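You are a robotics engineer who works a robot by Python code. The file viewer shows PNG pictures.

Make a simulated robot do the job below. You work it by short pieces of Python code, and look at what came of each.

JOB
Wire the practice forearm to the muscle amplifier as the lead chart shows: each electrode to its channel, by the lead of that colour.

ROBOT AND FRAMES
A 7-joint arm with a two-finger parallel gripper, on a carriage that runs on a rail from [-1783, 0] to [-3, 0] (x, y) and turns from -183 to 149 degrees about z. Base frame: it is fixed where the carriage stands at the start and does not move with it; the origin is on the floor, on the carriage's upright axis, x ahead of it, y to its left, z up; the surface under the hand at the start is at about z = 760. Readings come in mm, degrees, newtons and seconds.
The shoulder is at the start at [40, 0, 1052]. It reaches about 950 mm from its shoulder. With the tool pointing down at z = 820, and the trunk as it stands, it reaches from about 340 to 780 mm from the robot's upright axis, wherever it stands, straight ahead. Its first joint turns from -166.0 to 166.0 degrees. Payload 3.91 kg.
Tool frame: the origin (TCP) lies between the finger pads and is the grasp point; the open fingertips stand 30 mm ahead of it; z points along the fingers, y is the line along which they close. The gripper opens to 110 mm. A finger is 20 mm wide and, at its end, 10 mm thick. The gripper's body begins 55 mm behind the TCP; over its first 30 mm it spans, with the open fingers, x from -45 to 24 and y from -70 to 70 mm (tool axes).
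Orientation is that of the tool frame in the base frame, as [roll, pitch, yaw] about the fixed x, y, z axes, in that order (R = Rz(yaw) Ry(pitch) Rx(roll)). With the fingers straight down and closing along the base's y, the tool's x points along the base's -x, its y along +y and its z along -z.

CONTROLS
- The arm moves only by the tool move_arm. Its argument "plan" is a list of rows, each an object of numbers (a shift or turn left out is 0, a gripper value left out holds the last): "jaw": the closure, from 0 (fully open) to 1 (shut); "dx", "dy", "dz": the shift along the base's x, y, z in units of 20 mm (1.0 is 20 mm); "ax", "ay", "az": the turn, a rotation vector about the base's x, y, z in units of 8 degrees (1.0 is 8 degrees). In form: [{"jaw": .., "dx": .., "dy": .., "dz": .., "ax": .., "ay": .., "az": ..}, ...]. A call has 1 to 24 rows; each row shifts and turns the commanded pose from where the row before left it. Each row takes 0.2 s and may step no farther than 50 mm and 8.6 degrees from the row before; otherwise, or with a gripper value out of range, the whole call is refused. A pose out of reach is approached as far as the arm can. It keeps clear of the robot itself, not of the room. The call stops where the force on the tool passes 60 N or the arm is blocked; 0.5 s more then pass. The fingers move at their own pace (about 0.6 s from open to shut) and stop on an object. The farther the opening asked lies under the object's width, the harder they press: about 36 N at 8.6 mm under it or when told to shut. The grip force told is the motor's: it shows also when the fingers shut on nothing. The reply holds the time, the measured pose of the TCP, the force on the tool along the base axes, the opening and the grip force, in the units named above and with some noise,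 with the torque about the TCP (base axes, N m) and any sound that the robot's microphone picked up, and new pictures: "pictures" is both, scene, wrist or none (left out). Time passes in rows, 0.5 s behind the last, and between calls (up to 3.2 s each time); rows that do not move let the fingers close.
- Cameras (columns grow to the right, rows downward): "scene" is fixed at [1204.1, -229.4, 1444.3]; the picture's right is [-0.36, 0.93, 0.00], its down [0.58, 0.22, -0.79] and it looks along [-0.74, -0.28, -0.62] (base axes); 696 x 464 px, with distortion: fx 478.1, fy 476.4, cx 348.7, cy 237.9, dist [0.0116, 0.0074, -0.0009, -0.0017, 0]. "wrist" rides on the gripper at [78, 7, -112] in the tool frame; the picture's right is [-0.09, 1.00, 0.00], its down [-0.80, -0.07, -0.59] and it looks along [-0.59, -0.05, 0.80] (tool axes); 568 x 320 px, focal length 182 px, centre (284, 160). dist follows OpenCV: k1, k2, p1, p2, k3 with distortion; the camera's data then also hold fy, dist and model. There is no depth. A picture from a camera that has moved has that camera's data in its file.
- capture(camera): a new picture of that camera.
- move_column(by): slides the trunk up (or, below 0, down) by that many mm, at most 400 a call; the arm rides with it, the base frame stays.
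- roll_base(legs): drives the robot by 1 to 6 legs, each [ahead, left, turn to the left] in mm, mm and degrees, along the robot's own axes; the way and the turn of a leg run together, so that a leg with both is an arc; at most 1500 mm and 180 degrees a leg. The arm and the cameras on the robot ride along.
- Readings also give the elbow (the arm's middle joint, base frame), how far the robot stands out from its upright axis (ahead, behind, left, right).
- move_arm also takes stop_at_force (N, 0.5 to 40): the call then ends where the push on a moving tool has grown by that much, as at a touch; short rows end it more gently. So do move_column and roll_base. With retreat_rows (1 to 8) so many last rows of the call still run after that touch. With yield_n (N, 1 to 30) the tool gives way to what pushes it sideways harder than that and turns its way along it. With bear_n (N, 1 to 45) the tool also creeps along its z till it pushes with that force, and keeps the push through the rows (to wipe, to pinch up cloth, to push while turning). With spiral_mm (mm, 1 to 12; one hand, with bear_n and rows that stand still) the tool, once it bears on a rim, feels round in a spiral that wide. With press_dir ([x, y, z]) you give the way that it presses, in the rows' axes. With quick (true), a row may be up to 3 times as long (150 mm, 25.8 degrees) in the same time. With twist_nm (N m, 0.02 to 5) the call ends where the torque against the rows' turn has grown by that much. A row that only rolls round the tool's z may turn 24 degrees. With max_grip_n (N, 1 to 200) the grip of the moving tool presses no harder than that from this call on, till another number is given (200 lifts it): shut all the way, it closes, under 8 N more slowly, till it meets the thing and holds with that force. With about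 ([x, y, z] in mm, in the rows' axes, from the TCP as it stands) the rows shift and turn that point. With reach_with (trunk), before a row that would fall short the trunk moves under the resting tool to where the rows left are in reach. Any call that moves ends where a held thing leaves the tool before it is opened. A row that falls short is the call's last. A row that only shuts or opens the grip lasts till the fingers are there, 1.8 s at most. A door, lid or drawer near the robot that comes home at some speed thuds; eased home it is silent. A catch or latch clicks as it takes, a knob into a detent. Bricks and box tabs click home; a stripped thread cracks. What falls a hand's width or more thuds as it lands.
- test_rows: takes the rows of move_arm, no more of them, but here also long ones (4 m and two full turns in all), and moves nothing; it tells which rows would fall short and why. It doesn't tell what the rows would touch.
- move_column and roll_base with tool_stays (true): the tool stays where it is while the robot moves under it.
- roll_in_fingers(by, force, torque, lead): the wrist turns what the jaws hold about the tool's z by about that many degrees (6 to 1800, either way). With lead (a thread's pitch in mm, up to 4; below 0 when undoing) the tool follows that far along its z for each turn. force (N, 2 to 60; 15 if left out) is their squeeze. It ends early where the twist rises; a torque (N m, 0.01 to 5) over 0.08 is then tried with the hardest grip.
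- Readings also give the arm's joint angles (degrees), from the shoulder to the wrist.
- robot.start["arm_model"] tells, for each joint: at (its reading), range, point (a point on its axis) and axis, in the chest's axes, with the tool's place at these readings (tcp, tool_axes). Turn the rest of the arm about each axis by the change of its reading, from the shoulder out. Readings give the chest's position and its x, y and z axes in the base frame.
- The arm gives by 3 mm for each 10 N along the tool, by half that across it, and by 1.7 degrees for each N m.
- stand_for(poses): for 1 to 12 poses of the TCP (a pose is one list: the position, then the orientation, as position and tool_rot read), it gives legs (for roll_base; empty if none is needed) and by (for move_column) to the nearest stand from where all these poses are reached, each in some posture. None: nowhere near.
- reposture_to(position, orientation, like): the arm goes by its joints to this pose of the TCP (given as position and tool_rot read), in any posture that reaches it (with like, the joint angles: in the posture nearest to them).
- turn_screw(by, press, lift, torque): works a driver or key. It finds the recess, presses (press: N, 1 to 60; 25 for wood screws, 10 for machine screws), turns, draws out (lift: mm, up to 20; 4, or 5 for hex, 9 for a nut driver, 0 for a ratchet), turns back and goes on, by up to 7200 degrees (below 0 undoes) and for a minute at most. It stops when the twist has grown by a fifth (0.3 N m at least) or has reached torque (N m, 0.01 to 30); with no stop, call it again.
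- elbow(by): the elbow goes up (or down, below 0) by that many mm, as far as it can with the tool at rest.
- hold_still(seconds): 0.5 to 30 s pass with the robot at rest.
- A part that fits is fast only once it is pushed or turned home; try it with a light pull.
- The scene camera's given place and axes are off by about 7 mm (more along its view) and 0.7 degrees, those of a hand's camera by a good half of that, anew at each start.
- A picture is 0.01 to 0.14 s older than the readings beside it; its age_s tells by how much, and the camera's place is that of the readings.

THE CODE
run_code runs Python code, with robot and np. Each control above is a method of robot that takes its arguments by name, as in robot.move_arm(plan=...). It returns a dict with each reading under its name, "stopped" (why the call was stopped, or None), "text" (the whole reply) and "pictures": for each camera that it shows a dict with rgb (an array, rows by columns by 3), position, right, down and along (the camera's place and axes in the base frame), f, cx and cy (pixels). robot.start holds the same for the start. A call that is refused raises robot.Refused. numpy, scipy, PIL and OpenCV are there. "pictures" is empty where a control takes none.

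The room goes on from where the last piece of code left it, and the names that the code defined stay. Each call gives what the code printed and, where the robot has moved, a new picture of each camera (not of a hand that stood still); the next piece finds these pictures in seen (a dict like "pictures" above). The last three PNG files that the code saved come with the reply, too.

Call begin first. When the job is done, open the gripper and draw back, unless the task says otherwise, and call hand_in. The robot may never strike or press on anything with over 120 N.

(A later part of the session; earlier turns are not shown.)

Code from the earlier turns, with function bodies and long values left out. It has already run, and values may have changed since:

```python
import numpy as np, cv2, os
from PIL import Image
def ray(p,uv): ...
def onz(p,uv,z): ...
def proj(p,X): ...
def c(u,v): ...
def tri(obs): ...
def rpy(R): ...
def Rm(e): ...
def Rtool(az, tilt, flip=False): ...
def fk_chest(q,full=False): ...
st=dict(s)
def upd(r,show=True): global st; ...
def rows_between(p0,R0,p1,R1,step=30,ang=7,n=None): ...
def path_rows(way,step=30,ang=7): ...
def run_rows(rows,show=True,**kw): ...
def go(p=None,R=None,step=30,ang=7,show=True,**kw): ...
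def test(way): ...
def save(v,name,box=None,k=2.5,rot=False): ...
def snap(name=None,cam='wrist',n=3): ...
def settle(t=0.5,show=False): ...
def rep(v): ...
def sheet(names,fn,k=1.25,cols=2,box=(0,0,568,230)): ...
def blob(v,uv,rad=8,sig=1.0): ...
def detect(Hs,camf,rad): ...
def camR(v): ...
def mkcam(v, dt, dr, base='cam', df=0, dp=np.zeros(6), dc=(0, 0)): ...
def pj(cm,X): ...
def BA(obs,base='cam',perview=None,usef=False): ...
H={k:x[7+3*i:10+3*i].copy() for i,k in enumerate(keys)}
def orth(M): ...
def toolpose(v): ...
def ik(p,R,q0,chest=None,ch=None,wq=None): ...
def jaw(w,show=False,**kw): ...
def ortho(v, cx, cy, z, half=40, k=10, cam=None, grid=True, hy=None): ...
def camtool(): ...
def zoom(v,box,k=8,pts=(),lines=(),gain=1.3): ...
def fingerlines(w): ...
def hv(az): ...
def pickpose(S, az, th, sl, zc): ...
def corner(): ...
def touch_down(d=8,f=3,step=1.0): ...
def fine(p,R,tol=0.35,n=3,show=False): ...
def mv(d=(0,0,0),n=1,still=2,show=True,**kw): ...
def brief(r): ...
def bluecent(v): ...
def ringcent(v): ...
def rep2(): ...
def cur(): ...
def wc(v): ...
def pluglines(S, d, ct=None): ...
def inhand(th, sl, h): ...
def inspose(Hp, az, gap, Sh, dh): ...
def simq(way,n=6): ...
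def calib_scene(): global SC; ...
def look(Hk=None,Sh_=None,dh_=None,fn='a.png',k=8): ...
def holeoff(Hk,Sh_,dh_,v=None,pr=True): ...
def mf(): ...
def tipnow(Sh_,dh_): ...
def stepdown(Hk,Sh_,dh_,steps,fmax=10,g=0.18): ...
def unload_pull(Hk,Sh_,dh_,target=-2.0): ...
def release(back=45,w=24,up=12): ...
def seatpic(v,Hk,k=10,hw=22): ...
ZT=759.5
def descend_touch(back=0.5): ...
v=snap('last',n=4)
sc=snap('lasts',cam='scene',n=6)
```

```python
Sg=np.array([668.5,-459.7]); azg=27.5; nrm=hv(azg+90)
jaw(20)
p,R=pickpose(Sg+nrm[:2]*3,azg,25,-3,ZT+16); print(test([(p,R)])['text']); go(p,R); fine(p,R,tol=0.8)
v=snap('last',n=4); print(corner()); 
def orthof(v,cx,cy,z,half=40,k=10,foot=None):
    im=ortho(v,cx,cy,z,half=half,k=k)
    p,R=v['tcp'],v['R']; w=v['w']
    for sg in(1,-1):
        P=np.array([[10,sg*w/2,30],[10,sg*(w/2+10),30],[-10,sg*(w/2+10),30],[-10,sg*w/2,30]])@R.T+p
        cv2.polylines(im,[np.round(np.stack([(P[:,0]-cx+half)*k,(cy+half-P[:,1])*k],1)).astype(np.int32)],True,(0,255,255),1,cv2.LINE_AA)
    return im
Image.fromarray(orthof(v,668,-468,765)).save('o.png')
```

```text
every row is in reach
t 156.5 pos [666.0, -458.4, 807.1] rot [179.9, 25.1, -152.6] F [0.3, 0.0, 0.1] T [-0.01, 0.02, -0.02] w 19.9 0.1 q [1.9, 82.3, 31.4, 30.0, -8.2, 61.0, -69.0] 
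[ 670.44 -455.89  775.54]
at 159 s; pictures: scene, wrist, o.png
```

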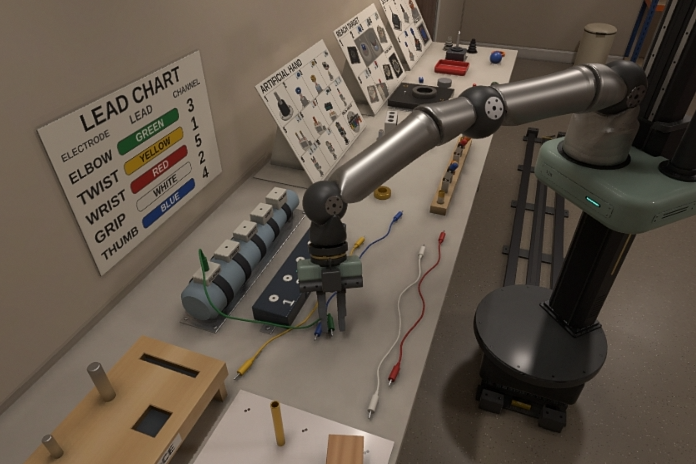

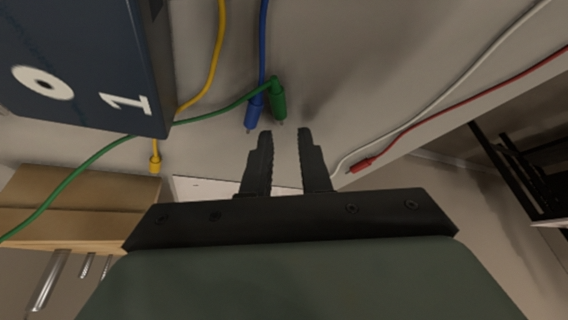

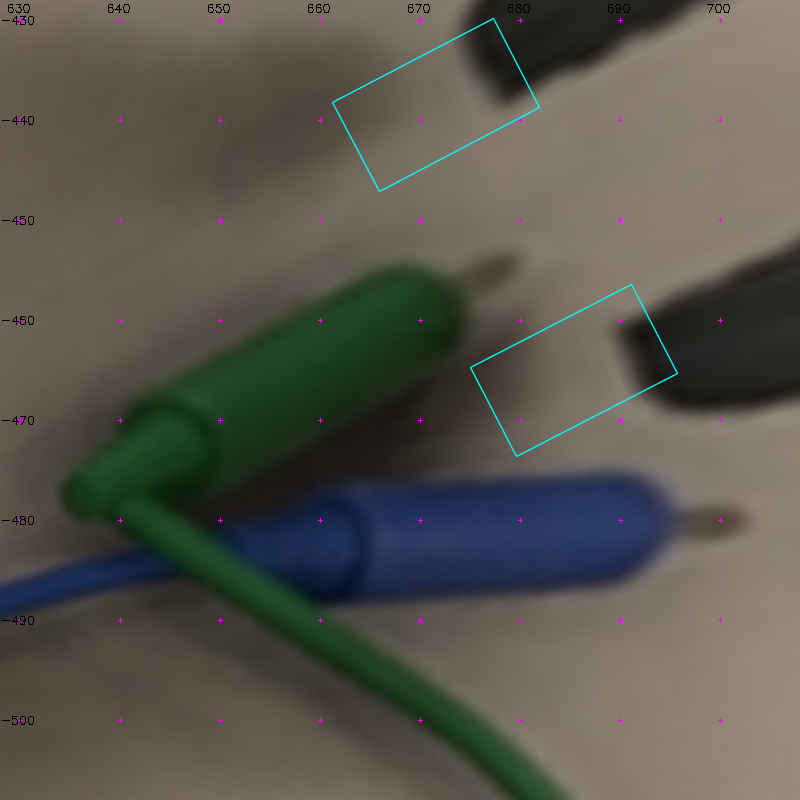

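```python
mv((0,0,-10),n=4,stop_at_force=3,still=0)
descend_touch(0.8)
mv(-nrm*7,n=4,show=False,stop_at_force=5); mv(nrm*6.5,n=2,show=False)
v=snap('last',n=4); a=orthof(v,668,-468,765,k=8)
mv(-hv(azg)*13,n=5,stop_at_force=5)
v=snap('last',n=4); Image.fromarray(np.hstack([a,orthof(v,668,-468,765,k=8)])).save('o.png')
```

```text
t 159.9 pos [668.0, -457.9, 798.0] rot [179.9, 25.1, -152.6] F [-0.9, -0.7, 0.4] T [0.01, 0.05, 0.02] w 19.9 0.1 q [1.2, 84.0, 31.3, 27.7, -8.2, 61.4, -69.3] 
t 162.8 pos [667.3, -456.6, 791.4] rot [179.9, 25.1, -152.6] F [-0.4, -0.8, 1.5] T [-0.01, -0.01, 0.02] w 19.9 0.0 q [1.3, 84.4, 31.3, 28.1, -8.2, 60.8, -69.5] ["stopped in row 12: the force on the tool changed by as much as was asked; the commanded pose now lies on the row's line, as far along as the tool got"]
touch: corner z 759.16 F [-0.57  0.68  2.07]
clear: F [0.11 0.06 0.55] corner [ 669.95 -455.81  759.11]
t 169.5 pos [655.1, -463.7, 790.8] rot [179.9, 25.1, -152.6] F [0.5, 0.1, -0.6] T [-0.03, 0.01, -0.02] w 20.0 0.1 q [3.4, 82.5, 31.3, 32.5, -8.0, 58.8, -70.2] ['mean force: [-0.17, 0.25, 0.62]']
at 170 s; pictures: scene, wrist, o.png
```

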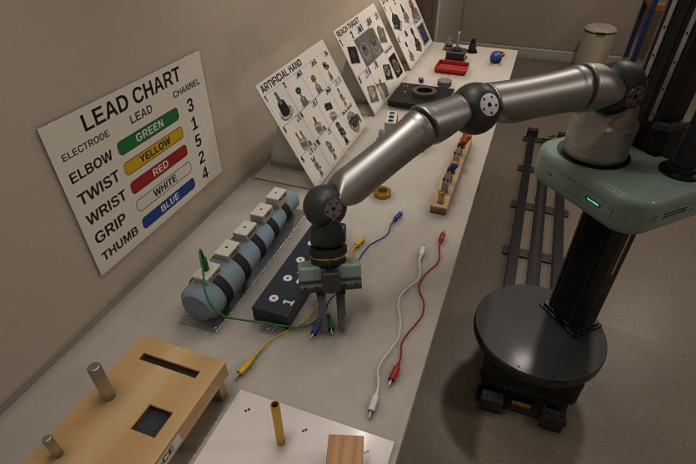

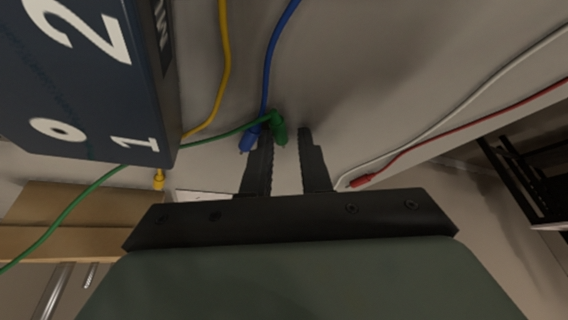

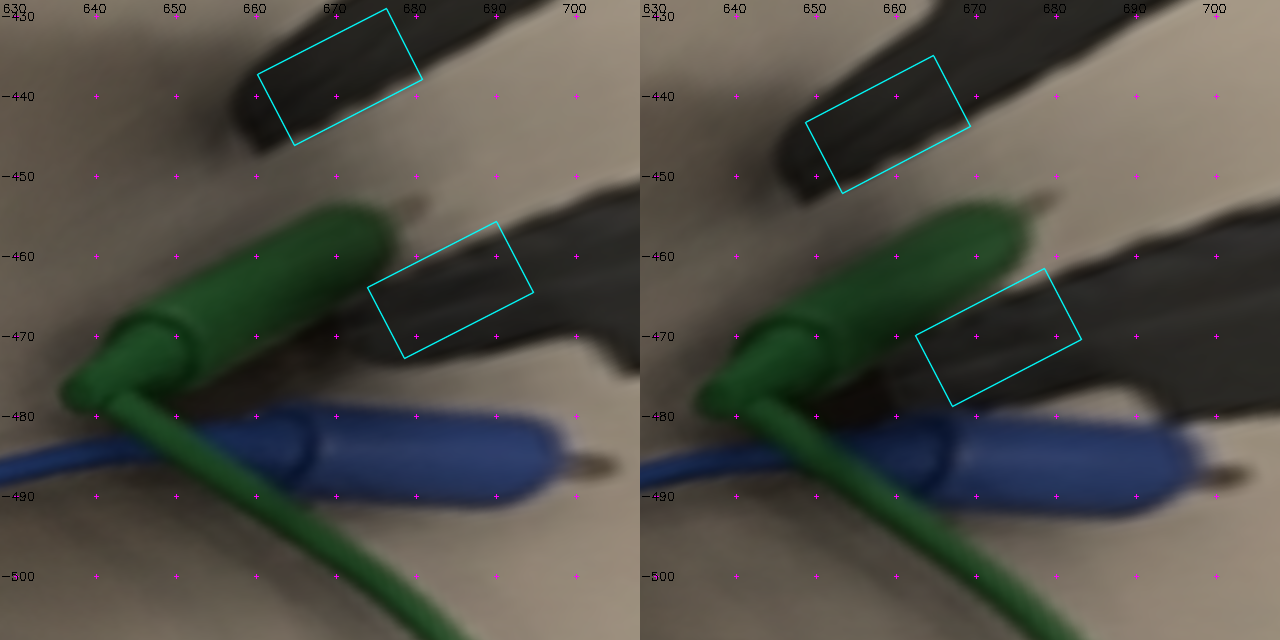

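```python
jaw(0,True); settle()
mv(nrm*14+[0,0,0.5],n=4,show=True)
jaw(18); settle()
v=snap('last',n=4); a=orthof(v,662,-460,765,k=8)
mv(-hv(azg)*12+[0,0,-0.3],n=5,stop_at_force=5)
v=snap('last',n=4); Image.fromarray(np.hstack([a,orthof(v,662,-460,765,k=8)])).save('o.png'); print(corner())
```

```text
t 170.8 pos [655.3, -463.5, 790.9] rot [179.9, 25.1, -152.6] F [0.6, -0.2, 0.8] T [0.0, 0.0, 0.03] w 10.5 35.8 q [3.4, 82.5, 31.3, 32.5, -8.0, 58.9, -70.2] ['mean force: [0.29, -0.4, 0.05]']
t 172.6 pos [649.3, -450.7, 790.8] rot [179.9, 25.1, -152.6] F [-0.1, 0.7, 0.5] T [0.0, -0.04, -0.02] w 10.5 35.6 q [5.3, 78.7, 31.2, 41.9, -8.0, 53.8, -69.2] ['mean force: [0.02, -0.21, -0.01]']
t 175.2 pos [642.8, -454.0, 792.3] rot [179.9, 25.1, -152.6] F [0.2, -0.1, -0.5] T [0.03, -0.01, -0.01] w 18.3 0.0 q [6.1, 78.1, 31.2, 43.3, -8.0, 53.2, -69.5] ["stopped in row 5: the force on the tool changed by as much as was asked; the commanded pose now lies on the row's line, as far along as the tool got"]
[ 645.28 -451.77  760.11]
at 175 s; pictures: scene, wrist, o.png
```

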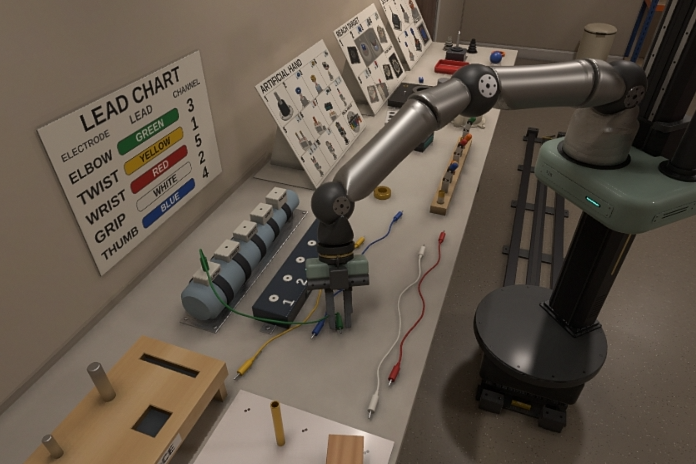

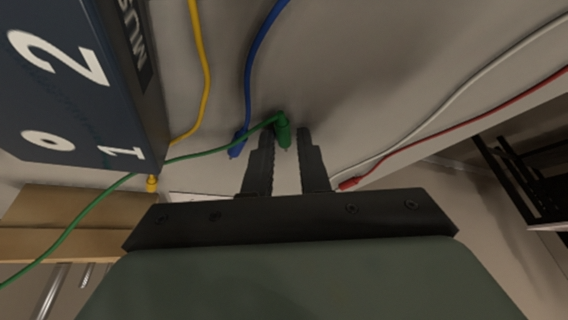

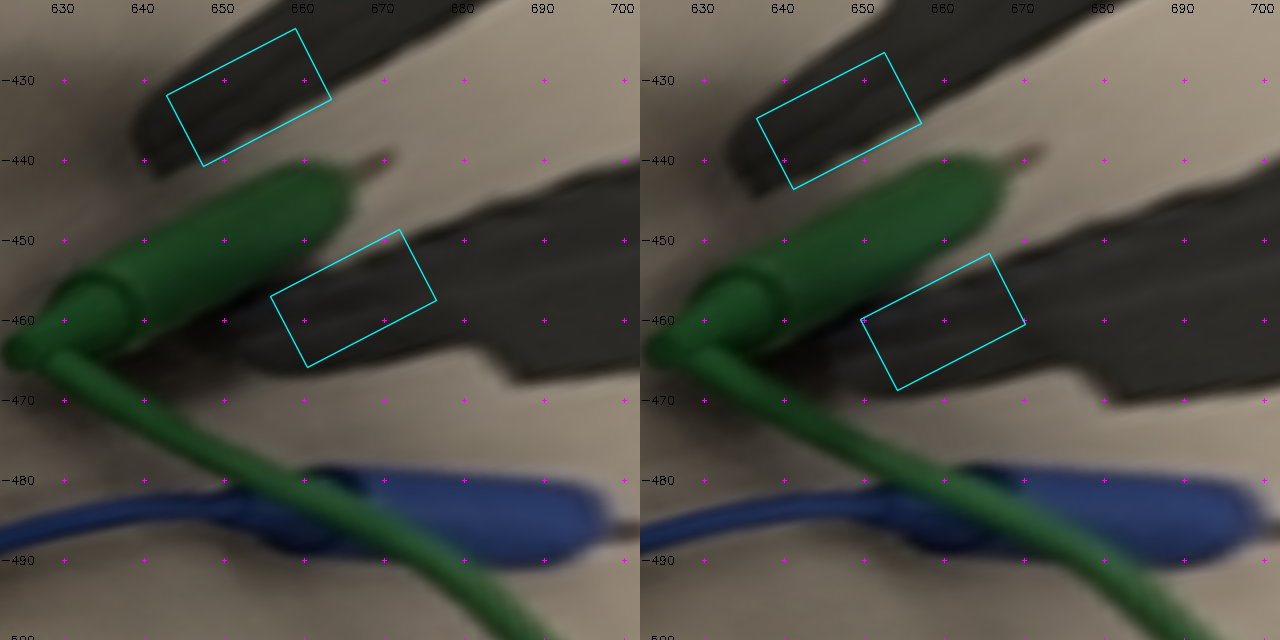

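```python
mv((0,0,0.4),show=False); mv(-hv(azg)*6.5,n=4,stop_at_force=5); print(corner())
v=snap('last',n=4); a=orthof(v,655,-455,765,k=8)
Image.fromarray(a).save('o.png')
```

```text
t 177.3 pos [637.9, -456.5, 792.0] rot [179.9, 25.2, -152.6] F [-0.2, 1.1, -0.6] T [-0.02, -0.01, 0.01] w 18.3 0.1 q [6.9, 77.6, 31.3, 44.5, -7.9, 52.8, -70.0] ['mean force: [0.15, 0.12, 0.61]']
[ 640.02 -455.02  760.23]
at 177 s; pictures: scene, wrist, o.png
```

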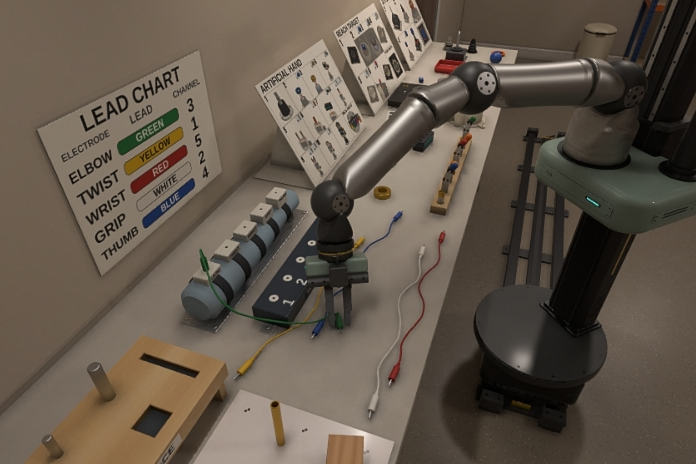

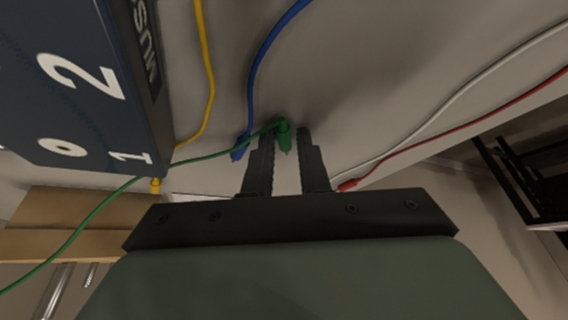

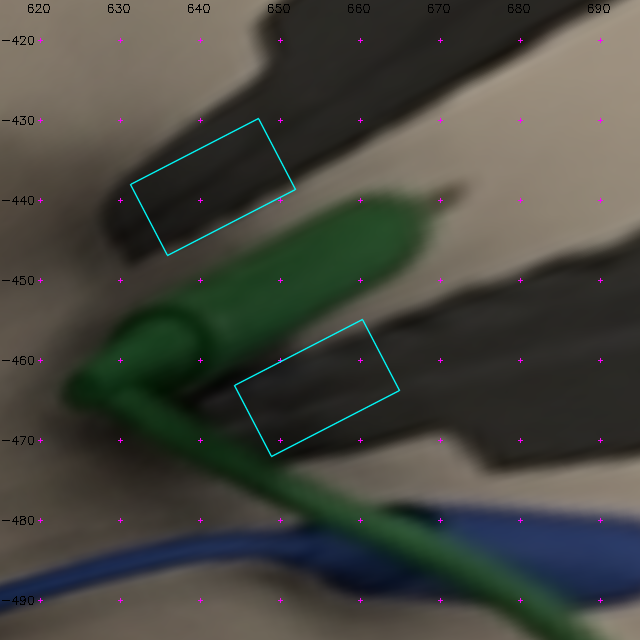

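```python
jaw(0,True); settle()
v0=snap('hold0',n=4)
mv((0,-3,25),n=5); v1=snap('hold1',n=4)
Sh,dh=inhand(25,23,4.7)
box=(254,105,314,175)
Image.fromarray(np.hstack([zoom(v0,box,k=8,gain=2.2),zoom(v1,box,k=8,gain=2.2),zoom(v1,box,k=8,gain=2.2,lines=pluglines(Sh,dh))])).save('a.png')
pe,Re=inspose(H['c3'],-70,25,Sh,dh); print(pe)
way=[((620,-470,860),Rtool(40,20,True)),((580,-500,900),Rtool(75,5,True)),((550,-520,910),Rtool(-85,30)),((540,-550,900),Rtool(-70,65)),(pe,Re),(pe-[0,0,42],Re)]
print(test(way)['text']); simq(way)
```

```text
t 177.9 pos [637.7, -456.6, 792.0] rot [179.9, 25.1, -152.6] F [0.7, 0.1, -0.8] T [-0.05, 0.01, 0.0] w 10.3 36.2 q [7.0, 77.6, 31.3, 44.5, -7.9, 52.8, -70.0] ['mean force: [0.49, -0.61, 0.12]']
t 179.9 pos [637.2, -460.0, 817.5] rot [179.9, 25.1, -152.6] F [0.4, -0.7, -0.8] T [0.0, -0.01, 0.02] w 0.0 24.9 q [7.1, 75.6, 31.4, 44.6, -7.7, 54.7, -69.5] ['mean force: [-0.38, -0.44, -0.03]']
[ 526.39 -558.13  861.57]
every row is in reach
  q [  5.56  74.96  31.25  36.27 -10.97  68.83 -79.14] 0.0
  q [   2.38   74.2    27.73   27.59  -22.21   82.95 -111.03] 0.0
  q [  -1.19   53.21   12.76   71.11  -47.89   44.57 -101.8 ] 0.0
  q [ -13.07   52.96   -7.45   91.14 -126.96   34.    -26.63] 0.0
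  q [ -10.8    56.82   -6.29   91.06 -132.78   36.45  -21.21] 0.0
  q [ -10.23   61.93   -5.5    88.79 -134.98   38.8   -18.39] 0.0
at 180 s; pictures: scene, wrist, a.png
```

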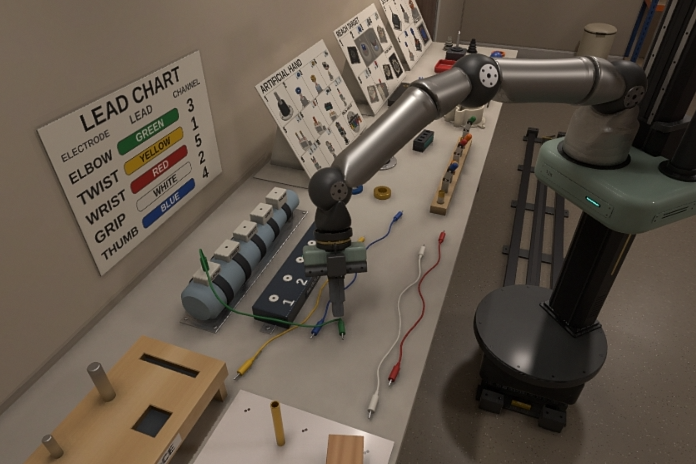

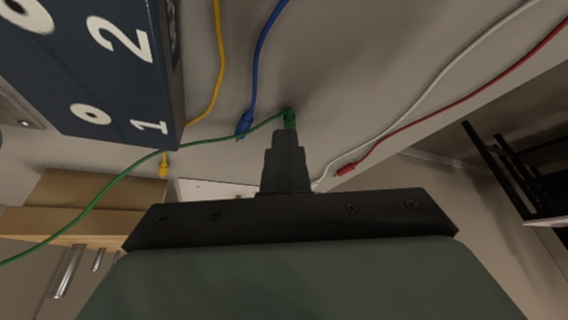

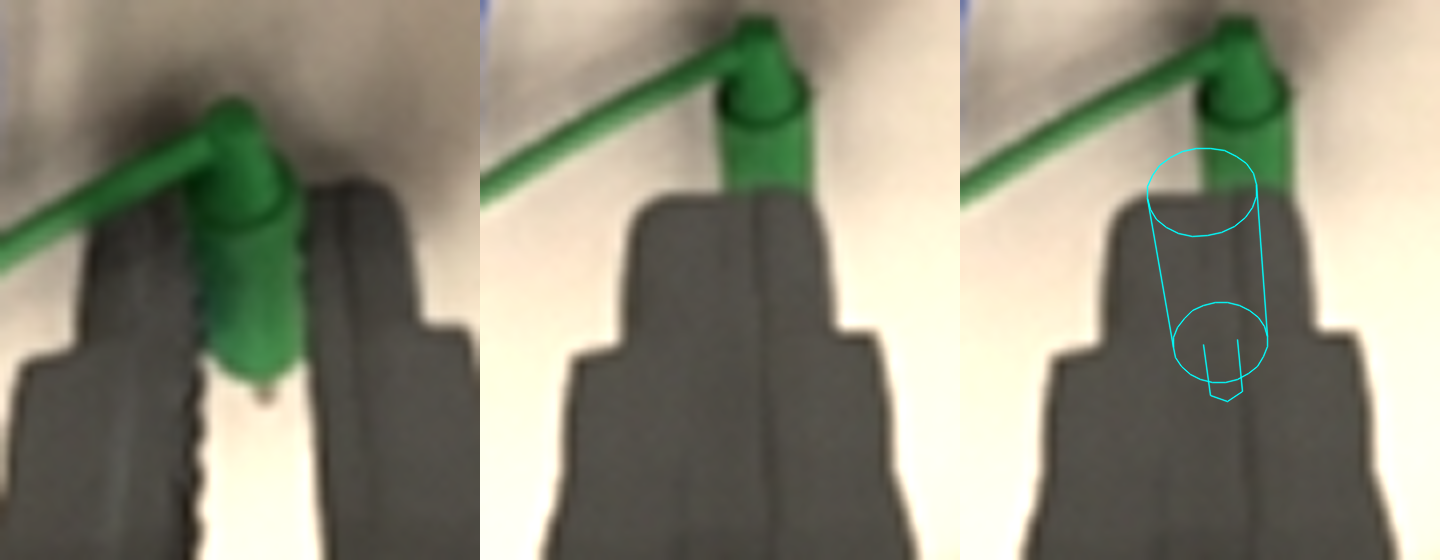

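```python
jaw(26)
p,R=pickpose((660,-445),27,15,26,ZT+22); print(test([(p,R)])['text']); go(p,R); settle()
v=snap('last',n=4); Image.fromarray(orthof(v,655,-455,765,k=10)).save('o.png')
sc=snap('lasts',cam='scene',n=6)
Image.fromarray(zoom(sc,(300,290,380,360),k=11,gain=1.6)).save('a.png')
```

```text
every row is in reach
t 181.4 pos [638.8, -458.2, 812.9] rot [180.0, 15.0, -153.0] F [0.1, 0.0, 0.1] T [-0.05, 0.0, 0.01] w 25.8 0.0 q [0.9, 76.6, 25.1, 38.0, -11.9, 61.4, -63.3]
at 182 s; pictures: scene, wrist, o.png, a.png
```

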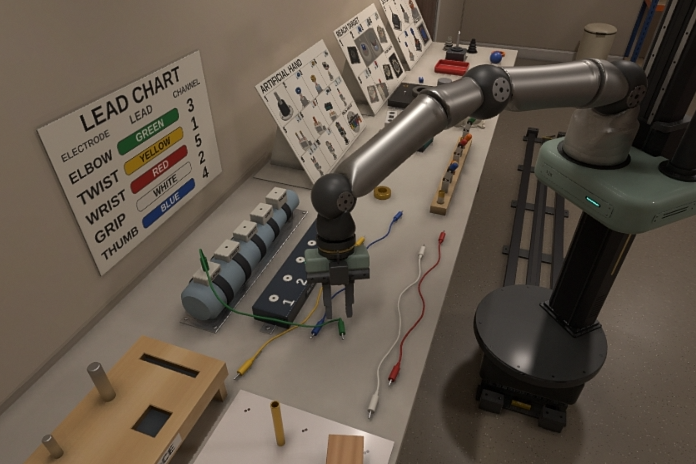

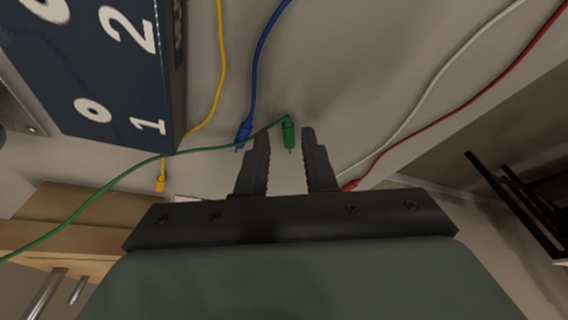

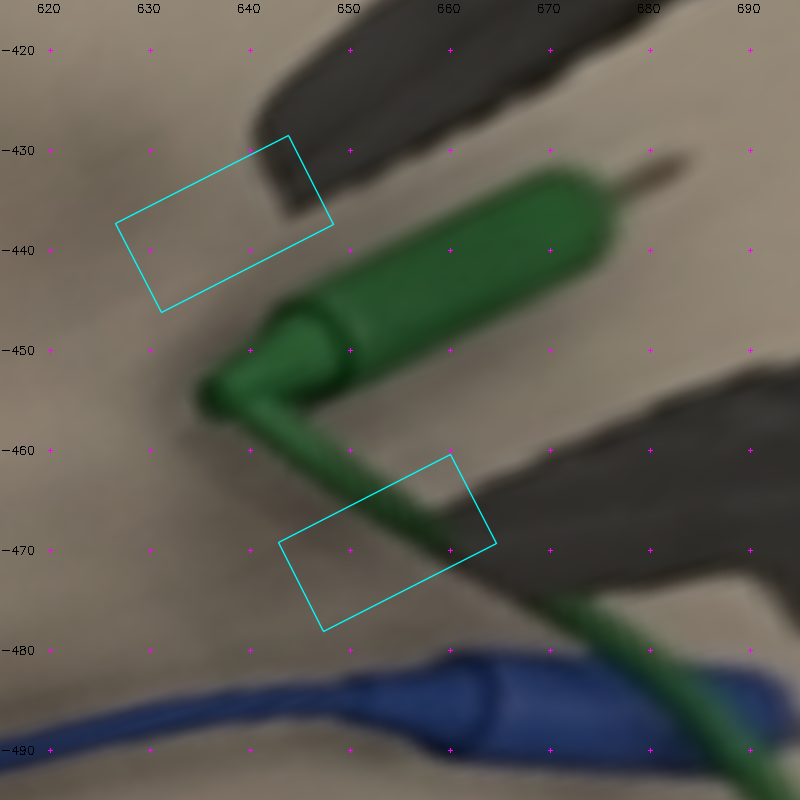

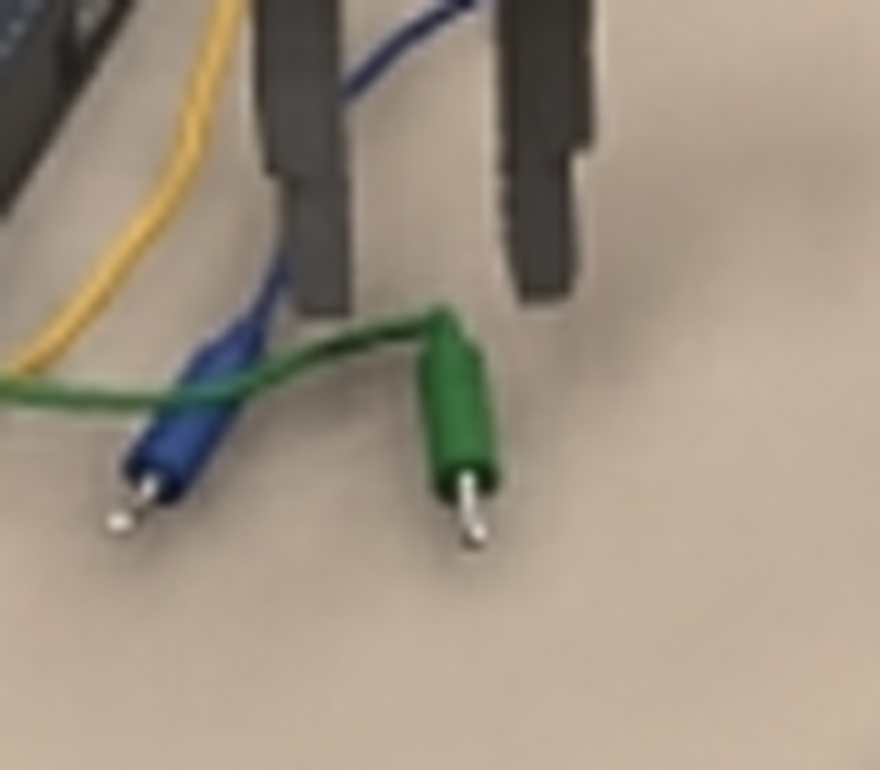

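```python
Sg=np.array([672,-437.3]); azg=25.5
jaw(17)
p,R=pickpose(Sg,azg,12,23,ZT+15); print(test([(p,R),(p-[0,0,16],R)])['text']); go(p,R); fine(p,R,tol=0.8)
v=snap('last',n=4); Image.fromarray(orthof(v,660,-450,765,k=10)).save('o.png'); print(corner())
```

```text
every row is in reach
t 183.2 pos [654.4, -446.4, 804.5] rot [-180.0, 12.0, -154.7] F [0.6, 0.7, 0.0] T [0.0, 0.02, -0.01] w 17.1 0.1 q [-3.2, 79.8, 23.0, 31.2, -13.0, 64.9, -59.5] 
[ 650.85 -447.83  775.41]
at 185 s; pictures: scene, wrist, o.png
```

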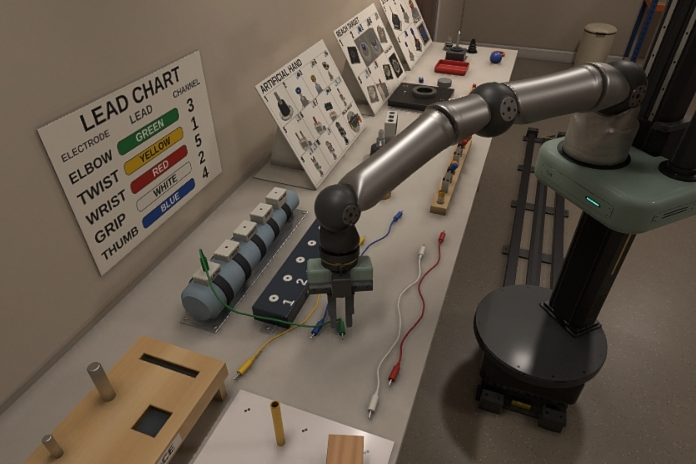

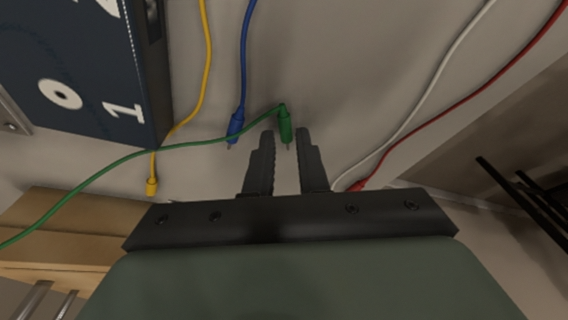

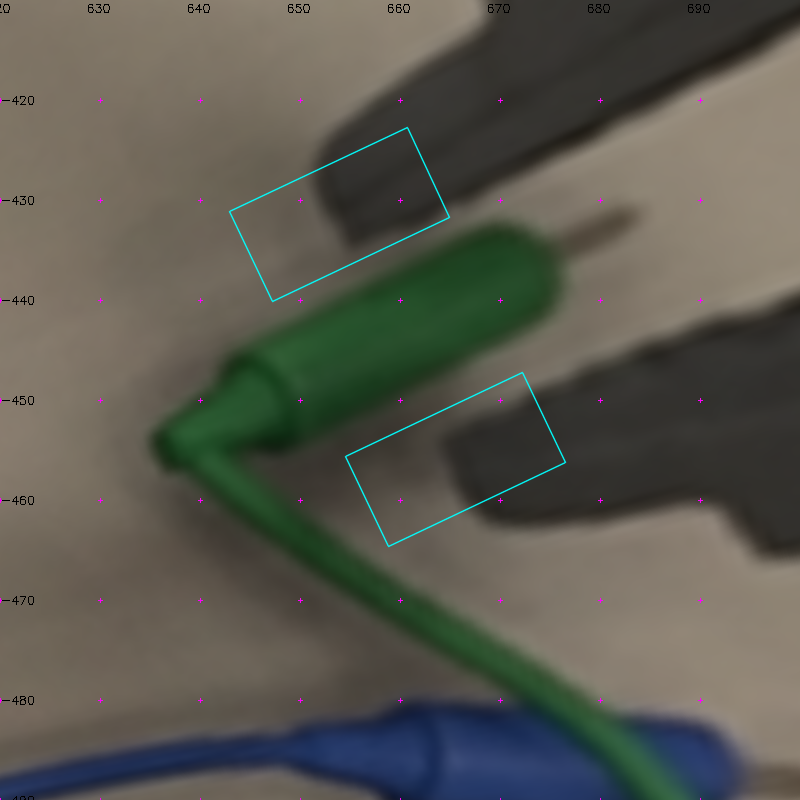

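```python
def grip_lift(th,sl,back=0.1):
    global Sh,dh
    z=corner()[2]
    if z>ZT+6: mv((0,0,-(z-ZT-5)),n=4,stop_at_force=3,still=0,show=False)
    if st['stopped']: print('early stop',corner()); return False
    descend_touch(back)
    jaw(0,True); settle(0.5,True)
    v0=snap('hold0',n=4)
    mv((0,0,4),n=2); 
    if st['grip_width']>9: mv((0,0,18),n=4)
    v1=snap('hold1',n=4)
    Sh,dh=inhand(th,sl,5.2)
    box=(254,105,314,175)
    Image.fromarray(np.hstack([zoom(v0,box,k=8,gain=2.0),zoom(v1,box,k=8,gain=2.0),zoom(v1,box,k=8,gain=2.0,lines=pluglines(Sh,dh))])).save('a.png')
    return st['grip_width']>9
print(grip_lift(12,23))
```

```text
t 188.8 pos [654.8, -446.3, 791.8] rot [180.0, 11.6, -154.7] F [0.4, 0.7, -0.2] T [0.0, 0.0, -0.01] w 17.1 0.1 q [-3.8, 82.0, 22.6, 28.5, -13.1, 65.5, -59.8] ["stopped in row 10: the force on the tool changed by as much as was asked; the commanded pose now lies on the row's line, as far along as the tool got"]
touch: corner z 759.59 F [ 0.78 -1.38  2.  ]
clear: F [-0.3   0.05  0.54] corner [ 650.16 -446.69  758.93]
t 191.2 pos [654.4, -445.1, 790.3] rot [-180.0, 12.0, -154.7] F [0.5, 1.1, 0.4] T [-0.02, 0.0, 0.05] w 10.5 35.7 q [-3.4, 81.4, 22.8, 30.2, -13.0, 64.4, -59.9] ['mean force: [-0.35, 0.0, 0.38]']
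t 191.7 pos [654.5, -445.1, 790.3] rot [-180.0, 12.0, -154.7] F [0.3, 0.5, 0.1] T [0.02, -0.01, 0.01] w 10.5 36.0 q [-3.4, 81.4, 22.8, 30.1, -13.0, 64.4, -59.9] ['mean force: [-0.09, 0.15, 0.24]']
t 192.6 pos [656.5, -447.0, 793.6] rot [-180.0, 12.1, -154.6] F [-0.1, 0.0, 0.5] T [-0.02, 0.02, 0.04] w 10.5 35.8 q [-3.7, 81.7, 22.9, 28.8, -12.9, 65.3, -59.9] ['mean force: [0.21, 0.46, -0.05]']
t 193.9 pos [655.3, -445.6, 812.1] rot [-180.0, 12.1, -154.7] F [-0.6, -0.3, 0.5] T [0.05, -0.02, 0.02] w 10.5 35.5 q [-3.2, 79.2, 22.9, 31.2, -12.8, 65.6, -59.5] ['mean force: [0.21, 0.29, -0.08]']
True
at 194 s; pictures: scene, wrist, a.png
```

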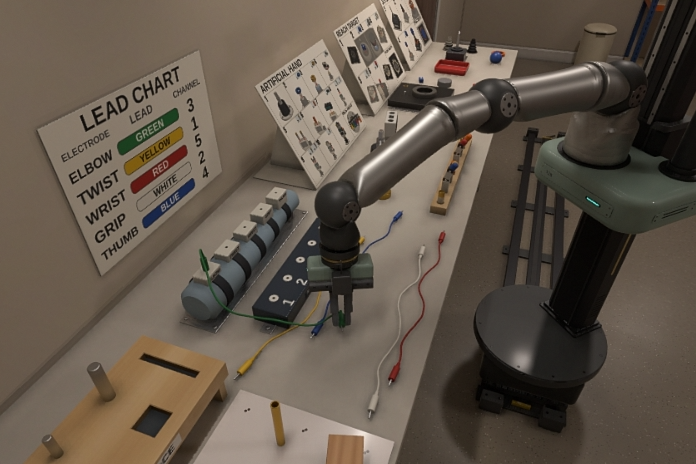

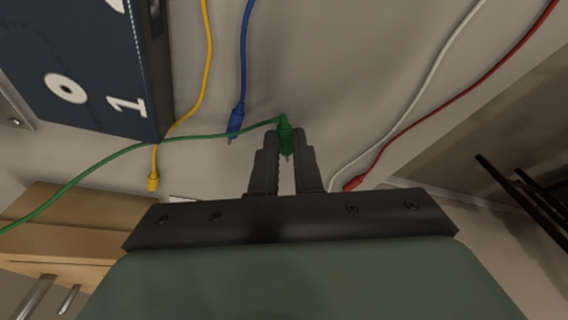

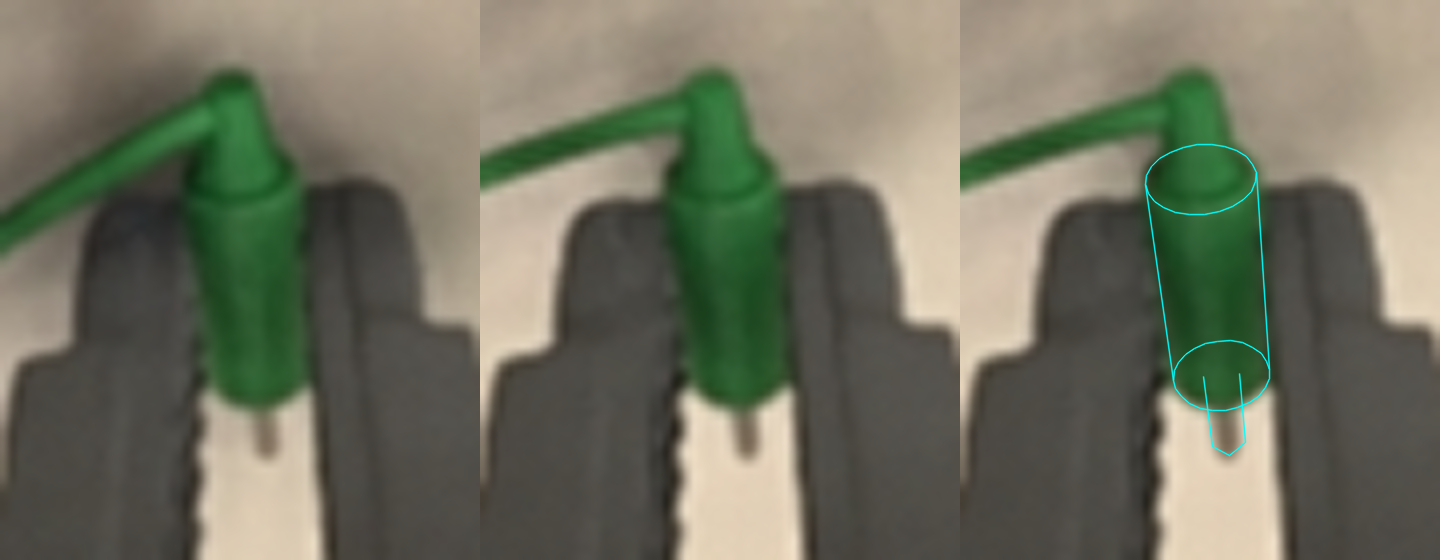

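```python
pe,Re=inspose(H['c3'],-72,25,Sh,dh); print(pe)
way=[((620,-465,860),Rtool(40,12,True)),((570,-490,900),Rtool(75,0,True)),((550,-520,910),Rtool(-88,35)),((535,-550,895),Rtool(-72,78)),(pe,Re),(pe-[0,0,42],Re)]
print(test(way)['text']); simq(way)
run_rows(path_rows(way[:4],step=15,ang=5)); settle()
v=look('c3',Sh,dh)
```

```text
[ 527.43 -558.3   854.41]
every row is in reach
  q [  1.51  73.93  25.86  35.46 -13.76  70.57 -75.53] 0.0
  q [   3.82   66.52   25.46   43.8   -24.29   73.39 -106.33] 0.0
  q [ -5.26  52.8    7.77  72.86 -52.04  43.2  -93.07] 0.0
  q [ -18.9    58.29  -13.92   92.18 -132.63   47.83  -13.27] 0.0
  q [ -17.48   63.27  -13.56   90.07 -134.77   49.67  -10.07] 0.0
  q [ -17.01   68.67  -12.99   86.87 -134.98   51.48   -8.45] 0.0
t 201.0 pos [535.9, -550.4, 895.3] rot [179.2, -78.3, -71.2] F [-0.2, 0.9, -0.3] T [0.01, -0.01, 0.01] w 10.5 36.2 q [-27.3, 61.0, -25.8, 92.2, -130.5, 42.2, -5.9] 
tip [ 543.47 -575.4   861.48] dir [-0. -0. -1.] ('tip-hole', array([ 7.94,  7.84, 65.53]))
at 202 s; pictures: scene, wrist, a.png
```

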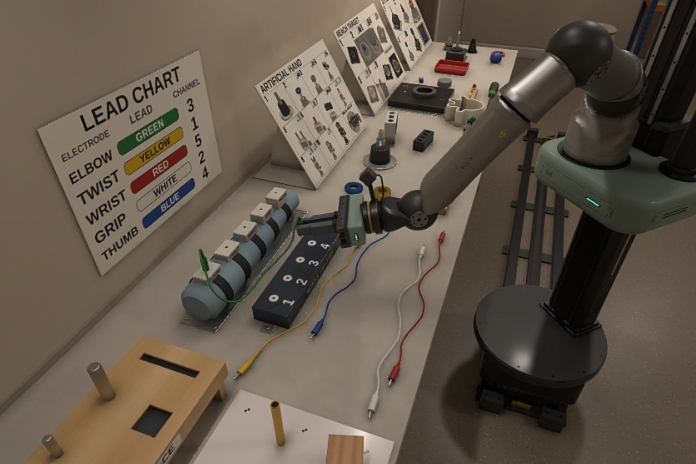

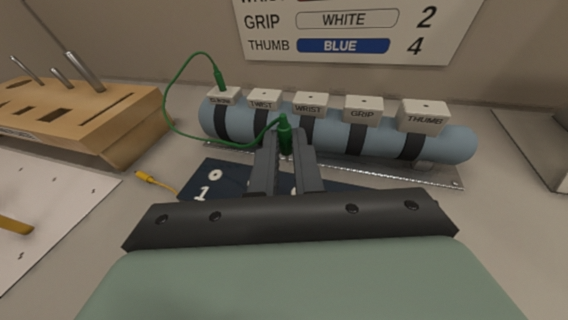

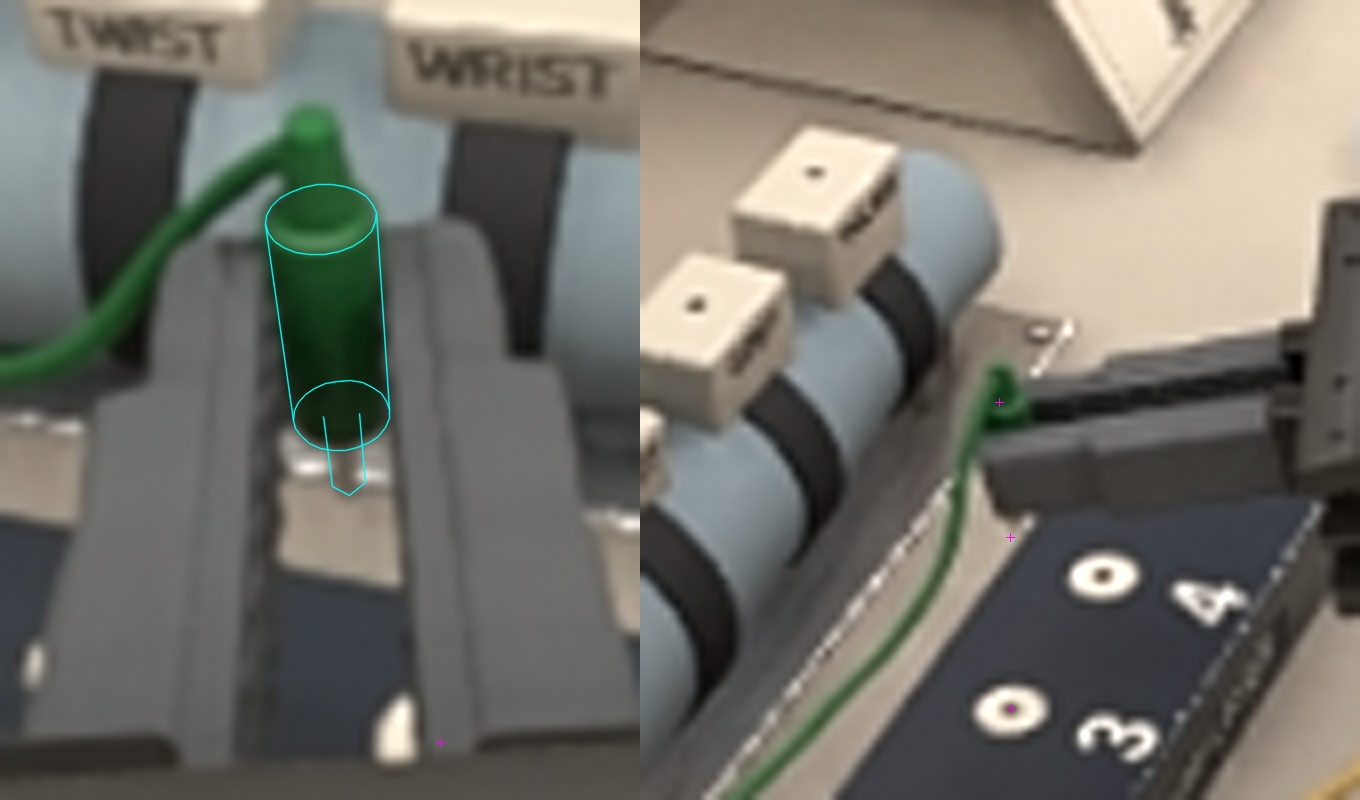

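```python
CORR=np.array([1.0,0,-1.35])
Sh=Sh+CORR
def align(Hk,az,gaps=(25,13,7,3.5)):
    pe,Re=inspose(H[Hk],az,gaps[0],Sh,dh); go(pe,Re,step=12,ang=4,show=False); fine(pe,Re,tol=1.0,n=1)
    for g in list(gaps[1:])+[None]:
        o=holeoff(Hk,Sh,dh)
        if o is None or o[2]<5: e=H[Hk]-tipnow(Sh,dh); print('   (map only)',e)
        else: e=0.65*o[0]+0.35*o[1]
        if g is None: break
        mv((0.8*e[0],0.8*e[1],e[2]+g),n=3,show=False,stop_at_force=4)
        if st['stopped']: brief(st); return False
    return e
print(align('c3',-72))
v=look('c3',Sh,dh)
```

```text
hole px [288.8  176.88] score 19.6 seen-map [0.85 0.68] hole-tip seen [  0.46  -0.75 -26.38] map [ -0.39  -1.43 -26.38]
hole px [287.65 168.73] score 14.8 seen-map [ 0.52 -0.17] hole-tip seen [  0.72  -0.79 -12.42] map [  0.2   -0.62 -12.42]
no hole [287.9 165. ]
   (map only) [ 0.02 -0.86 -6.39]
no hole [287.55 164.14]
   (map only) [-0.21  0.4  -3.48]
[-0.21  0.4  -3.48]
tip [ 535.73 -583.64  799.43] dir [ 0.    0.01 -1.  ] ('tip-hole', array([ 0.21, -0.4 ,  3.48]))
at 207 s; pictures: scene, wrist, a.png
```

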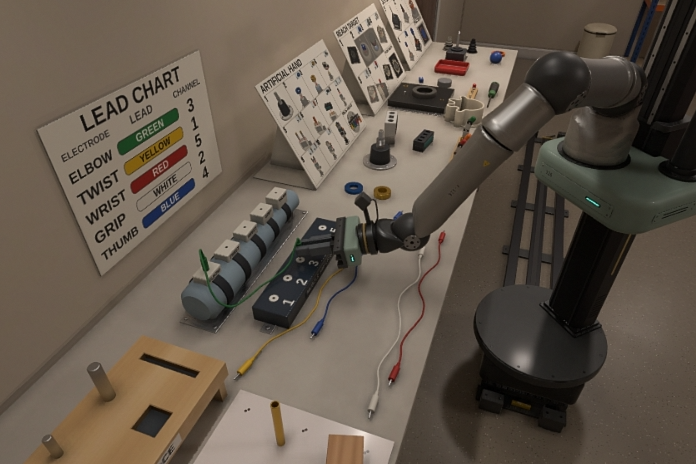

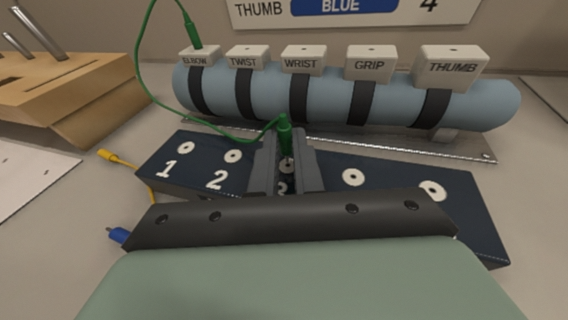

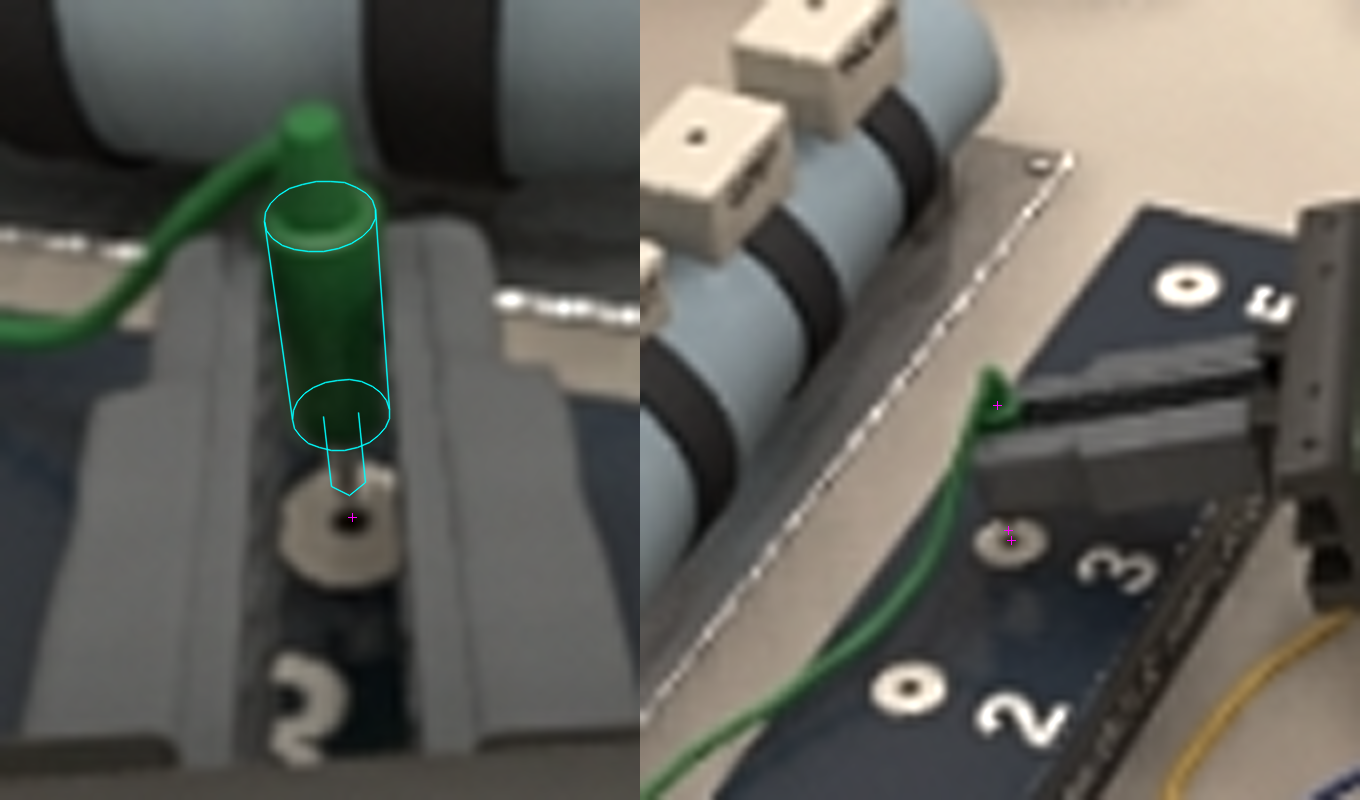

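```python
def heard(): return [l for l in st['text'].split('\n') if 'heard' in l]
def insert(Hk,g=0.15,fend=12.5,nmax=34):
    F=mf(); snapd=False
    for i in range(nmax):
        lat=np.clip(F[:2]*g,-.6,.6) if np.linalg.norm(F[:2])>0.9 else np.zeros(2)
        mv((lat[0],lat[1],-1),still=2,show=False); F=mf(); e=tipnow(Sh,dh)-H[Hk]; h=heard()
        print(i,'tip-hole',e,'F',F,'w',st['grip_width'],st['stopped'] or '',h or '')
        if h: snapd=True
        if st['stopped'] or st['grip_width']<9.5: return 'stopped'
        if F[2]>4.5 and e[2]>-3.5: return 'rim'
        if F[2]>7 and e[2]>-7: return 'jam'
        if snapd and not h and F[2]>9.5: return 'home'
        if F[2]>fend: return 'force'
    return 'n'
mv((-0.1,0.5,0),show=False)
print(insert('c3'))
v=look('c3',Sh,dh)
```

```text
0 tip-hole [1.41 0.02 3.73] F [-0.13  0.37 -0.18] w 10.5  
1 tip-hole [ 1.17 -0.73  2.25] F [ 0.06 -0.18 -0.33] w 10.5  
2 tip-hole [ 0.8  -0.75  1.46] F [-0.01  0.09 -0.38] w 10.5  
3 tip-hole [-0.23 -0.4   0.31] F [ 0.02  0.11 -0.22] w 10.5  
4 tip-hole [ 0.87  0.05 -0.76] F [ 0.15 -0.11 -0.3 ] w 10.5  
5 tip-hole [-0.35  0.38 -1.86] F [0.34 0.16 0.62] w 10.5  
6 tip-hole [-0.24 -0.03 -2.03] F [ 0.63 -0.29  2.41] w 10.5  
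7 tip-hole [ 1.02 -0.5  -3.52] F [ 0.84 -0.06  1.6 ] w 10.5  
8 tip-hole [ 1.35 -0.33 -4.04] F [ 2.61 -1.75  1.95] w 10.5  
9 tip-hole [ 0.9  -0.39 -5.1 ] F [1.25 0.27 3.24] w 10.5  
10 tip-hole [ 0.82 -0.41 -6.72] F [ 0.71 -0.14  2.18] w 10.5  
11 tip-hole [ 0.51 -0.77 -6.66] F [ 0.72 -0.13  2.34] w 10.5  
12 tip-hole [ 1.33  0.1  -7.78] F [1.34 0.36 3.14] w 10.5  
13 tip-hole [ 0.85 -0.47 -8.71] F [0.4  0.45 3.79] w 10.5  
14 tip-hole [ 0.68 -0.49 -9.06] F [0.49 0.16 4.76] w 10.5  
15 tip-hole [ 0.8  -0.01 -8.6 ] F [0.49 0.94 6.05] w 10.5  
16 tip-hole [ 0.67  0.02 -8.93] F [-0.08  0.87  6.64] w 10.5  
17 tip-hole [ 1.05 -0.11 -9.8 ] F [-0.27  1.04  7.71] w 10.5  
18 tip-hole [  1.2   -0.15 -10.05] F [-0.32  1.79  9.89] w 10.5  
19 tip-hole [  0.71  -0.44 -12.37] F [-0.42  0.71  7.26] w 10.5  
20 tip-hole [  1.42  -0.59 -13.02] F [-0.75  1.1   6.22] w 10.5  ['heard: snap']
21 tip-hole [  1.18  -0.09 -14.99] F [ 0.85 -1.    7.01] w 10.5  
22 tip-hole [  1.03  -0.29 -14.89] F [-1.19  1.14 10.12] w 10.5  
home
tip [ 536.55 -583.52  781.07] dir [ 0.01 -0.   -1.  ] ('tip-hole', array([  1.03,  -0.29, -14.89]))
at 224 s; pictures: scene, wrist, a.png
```

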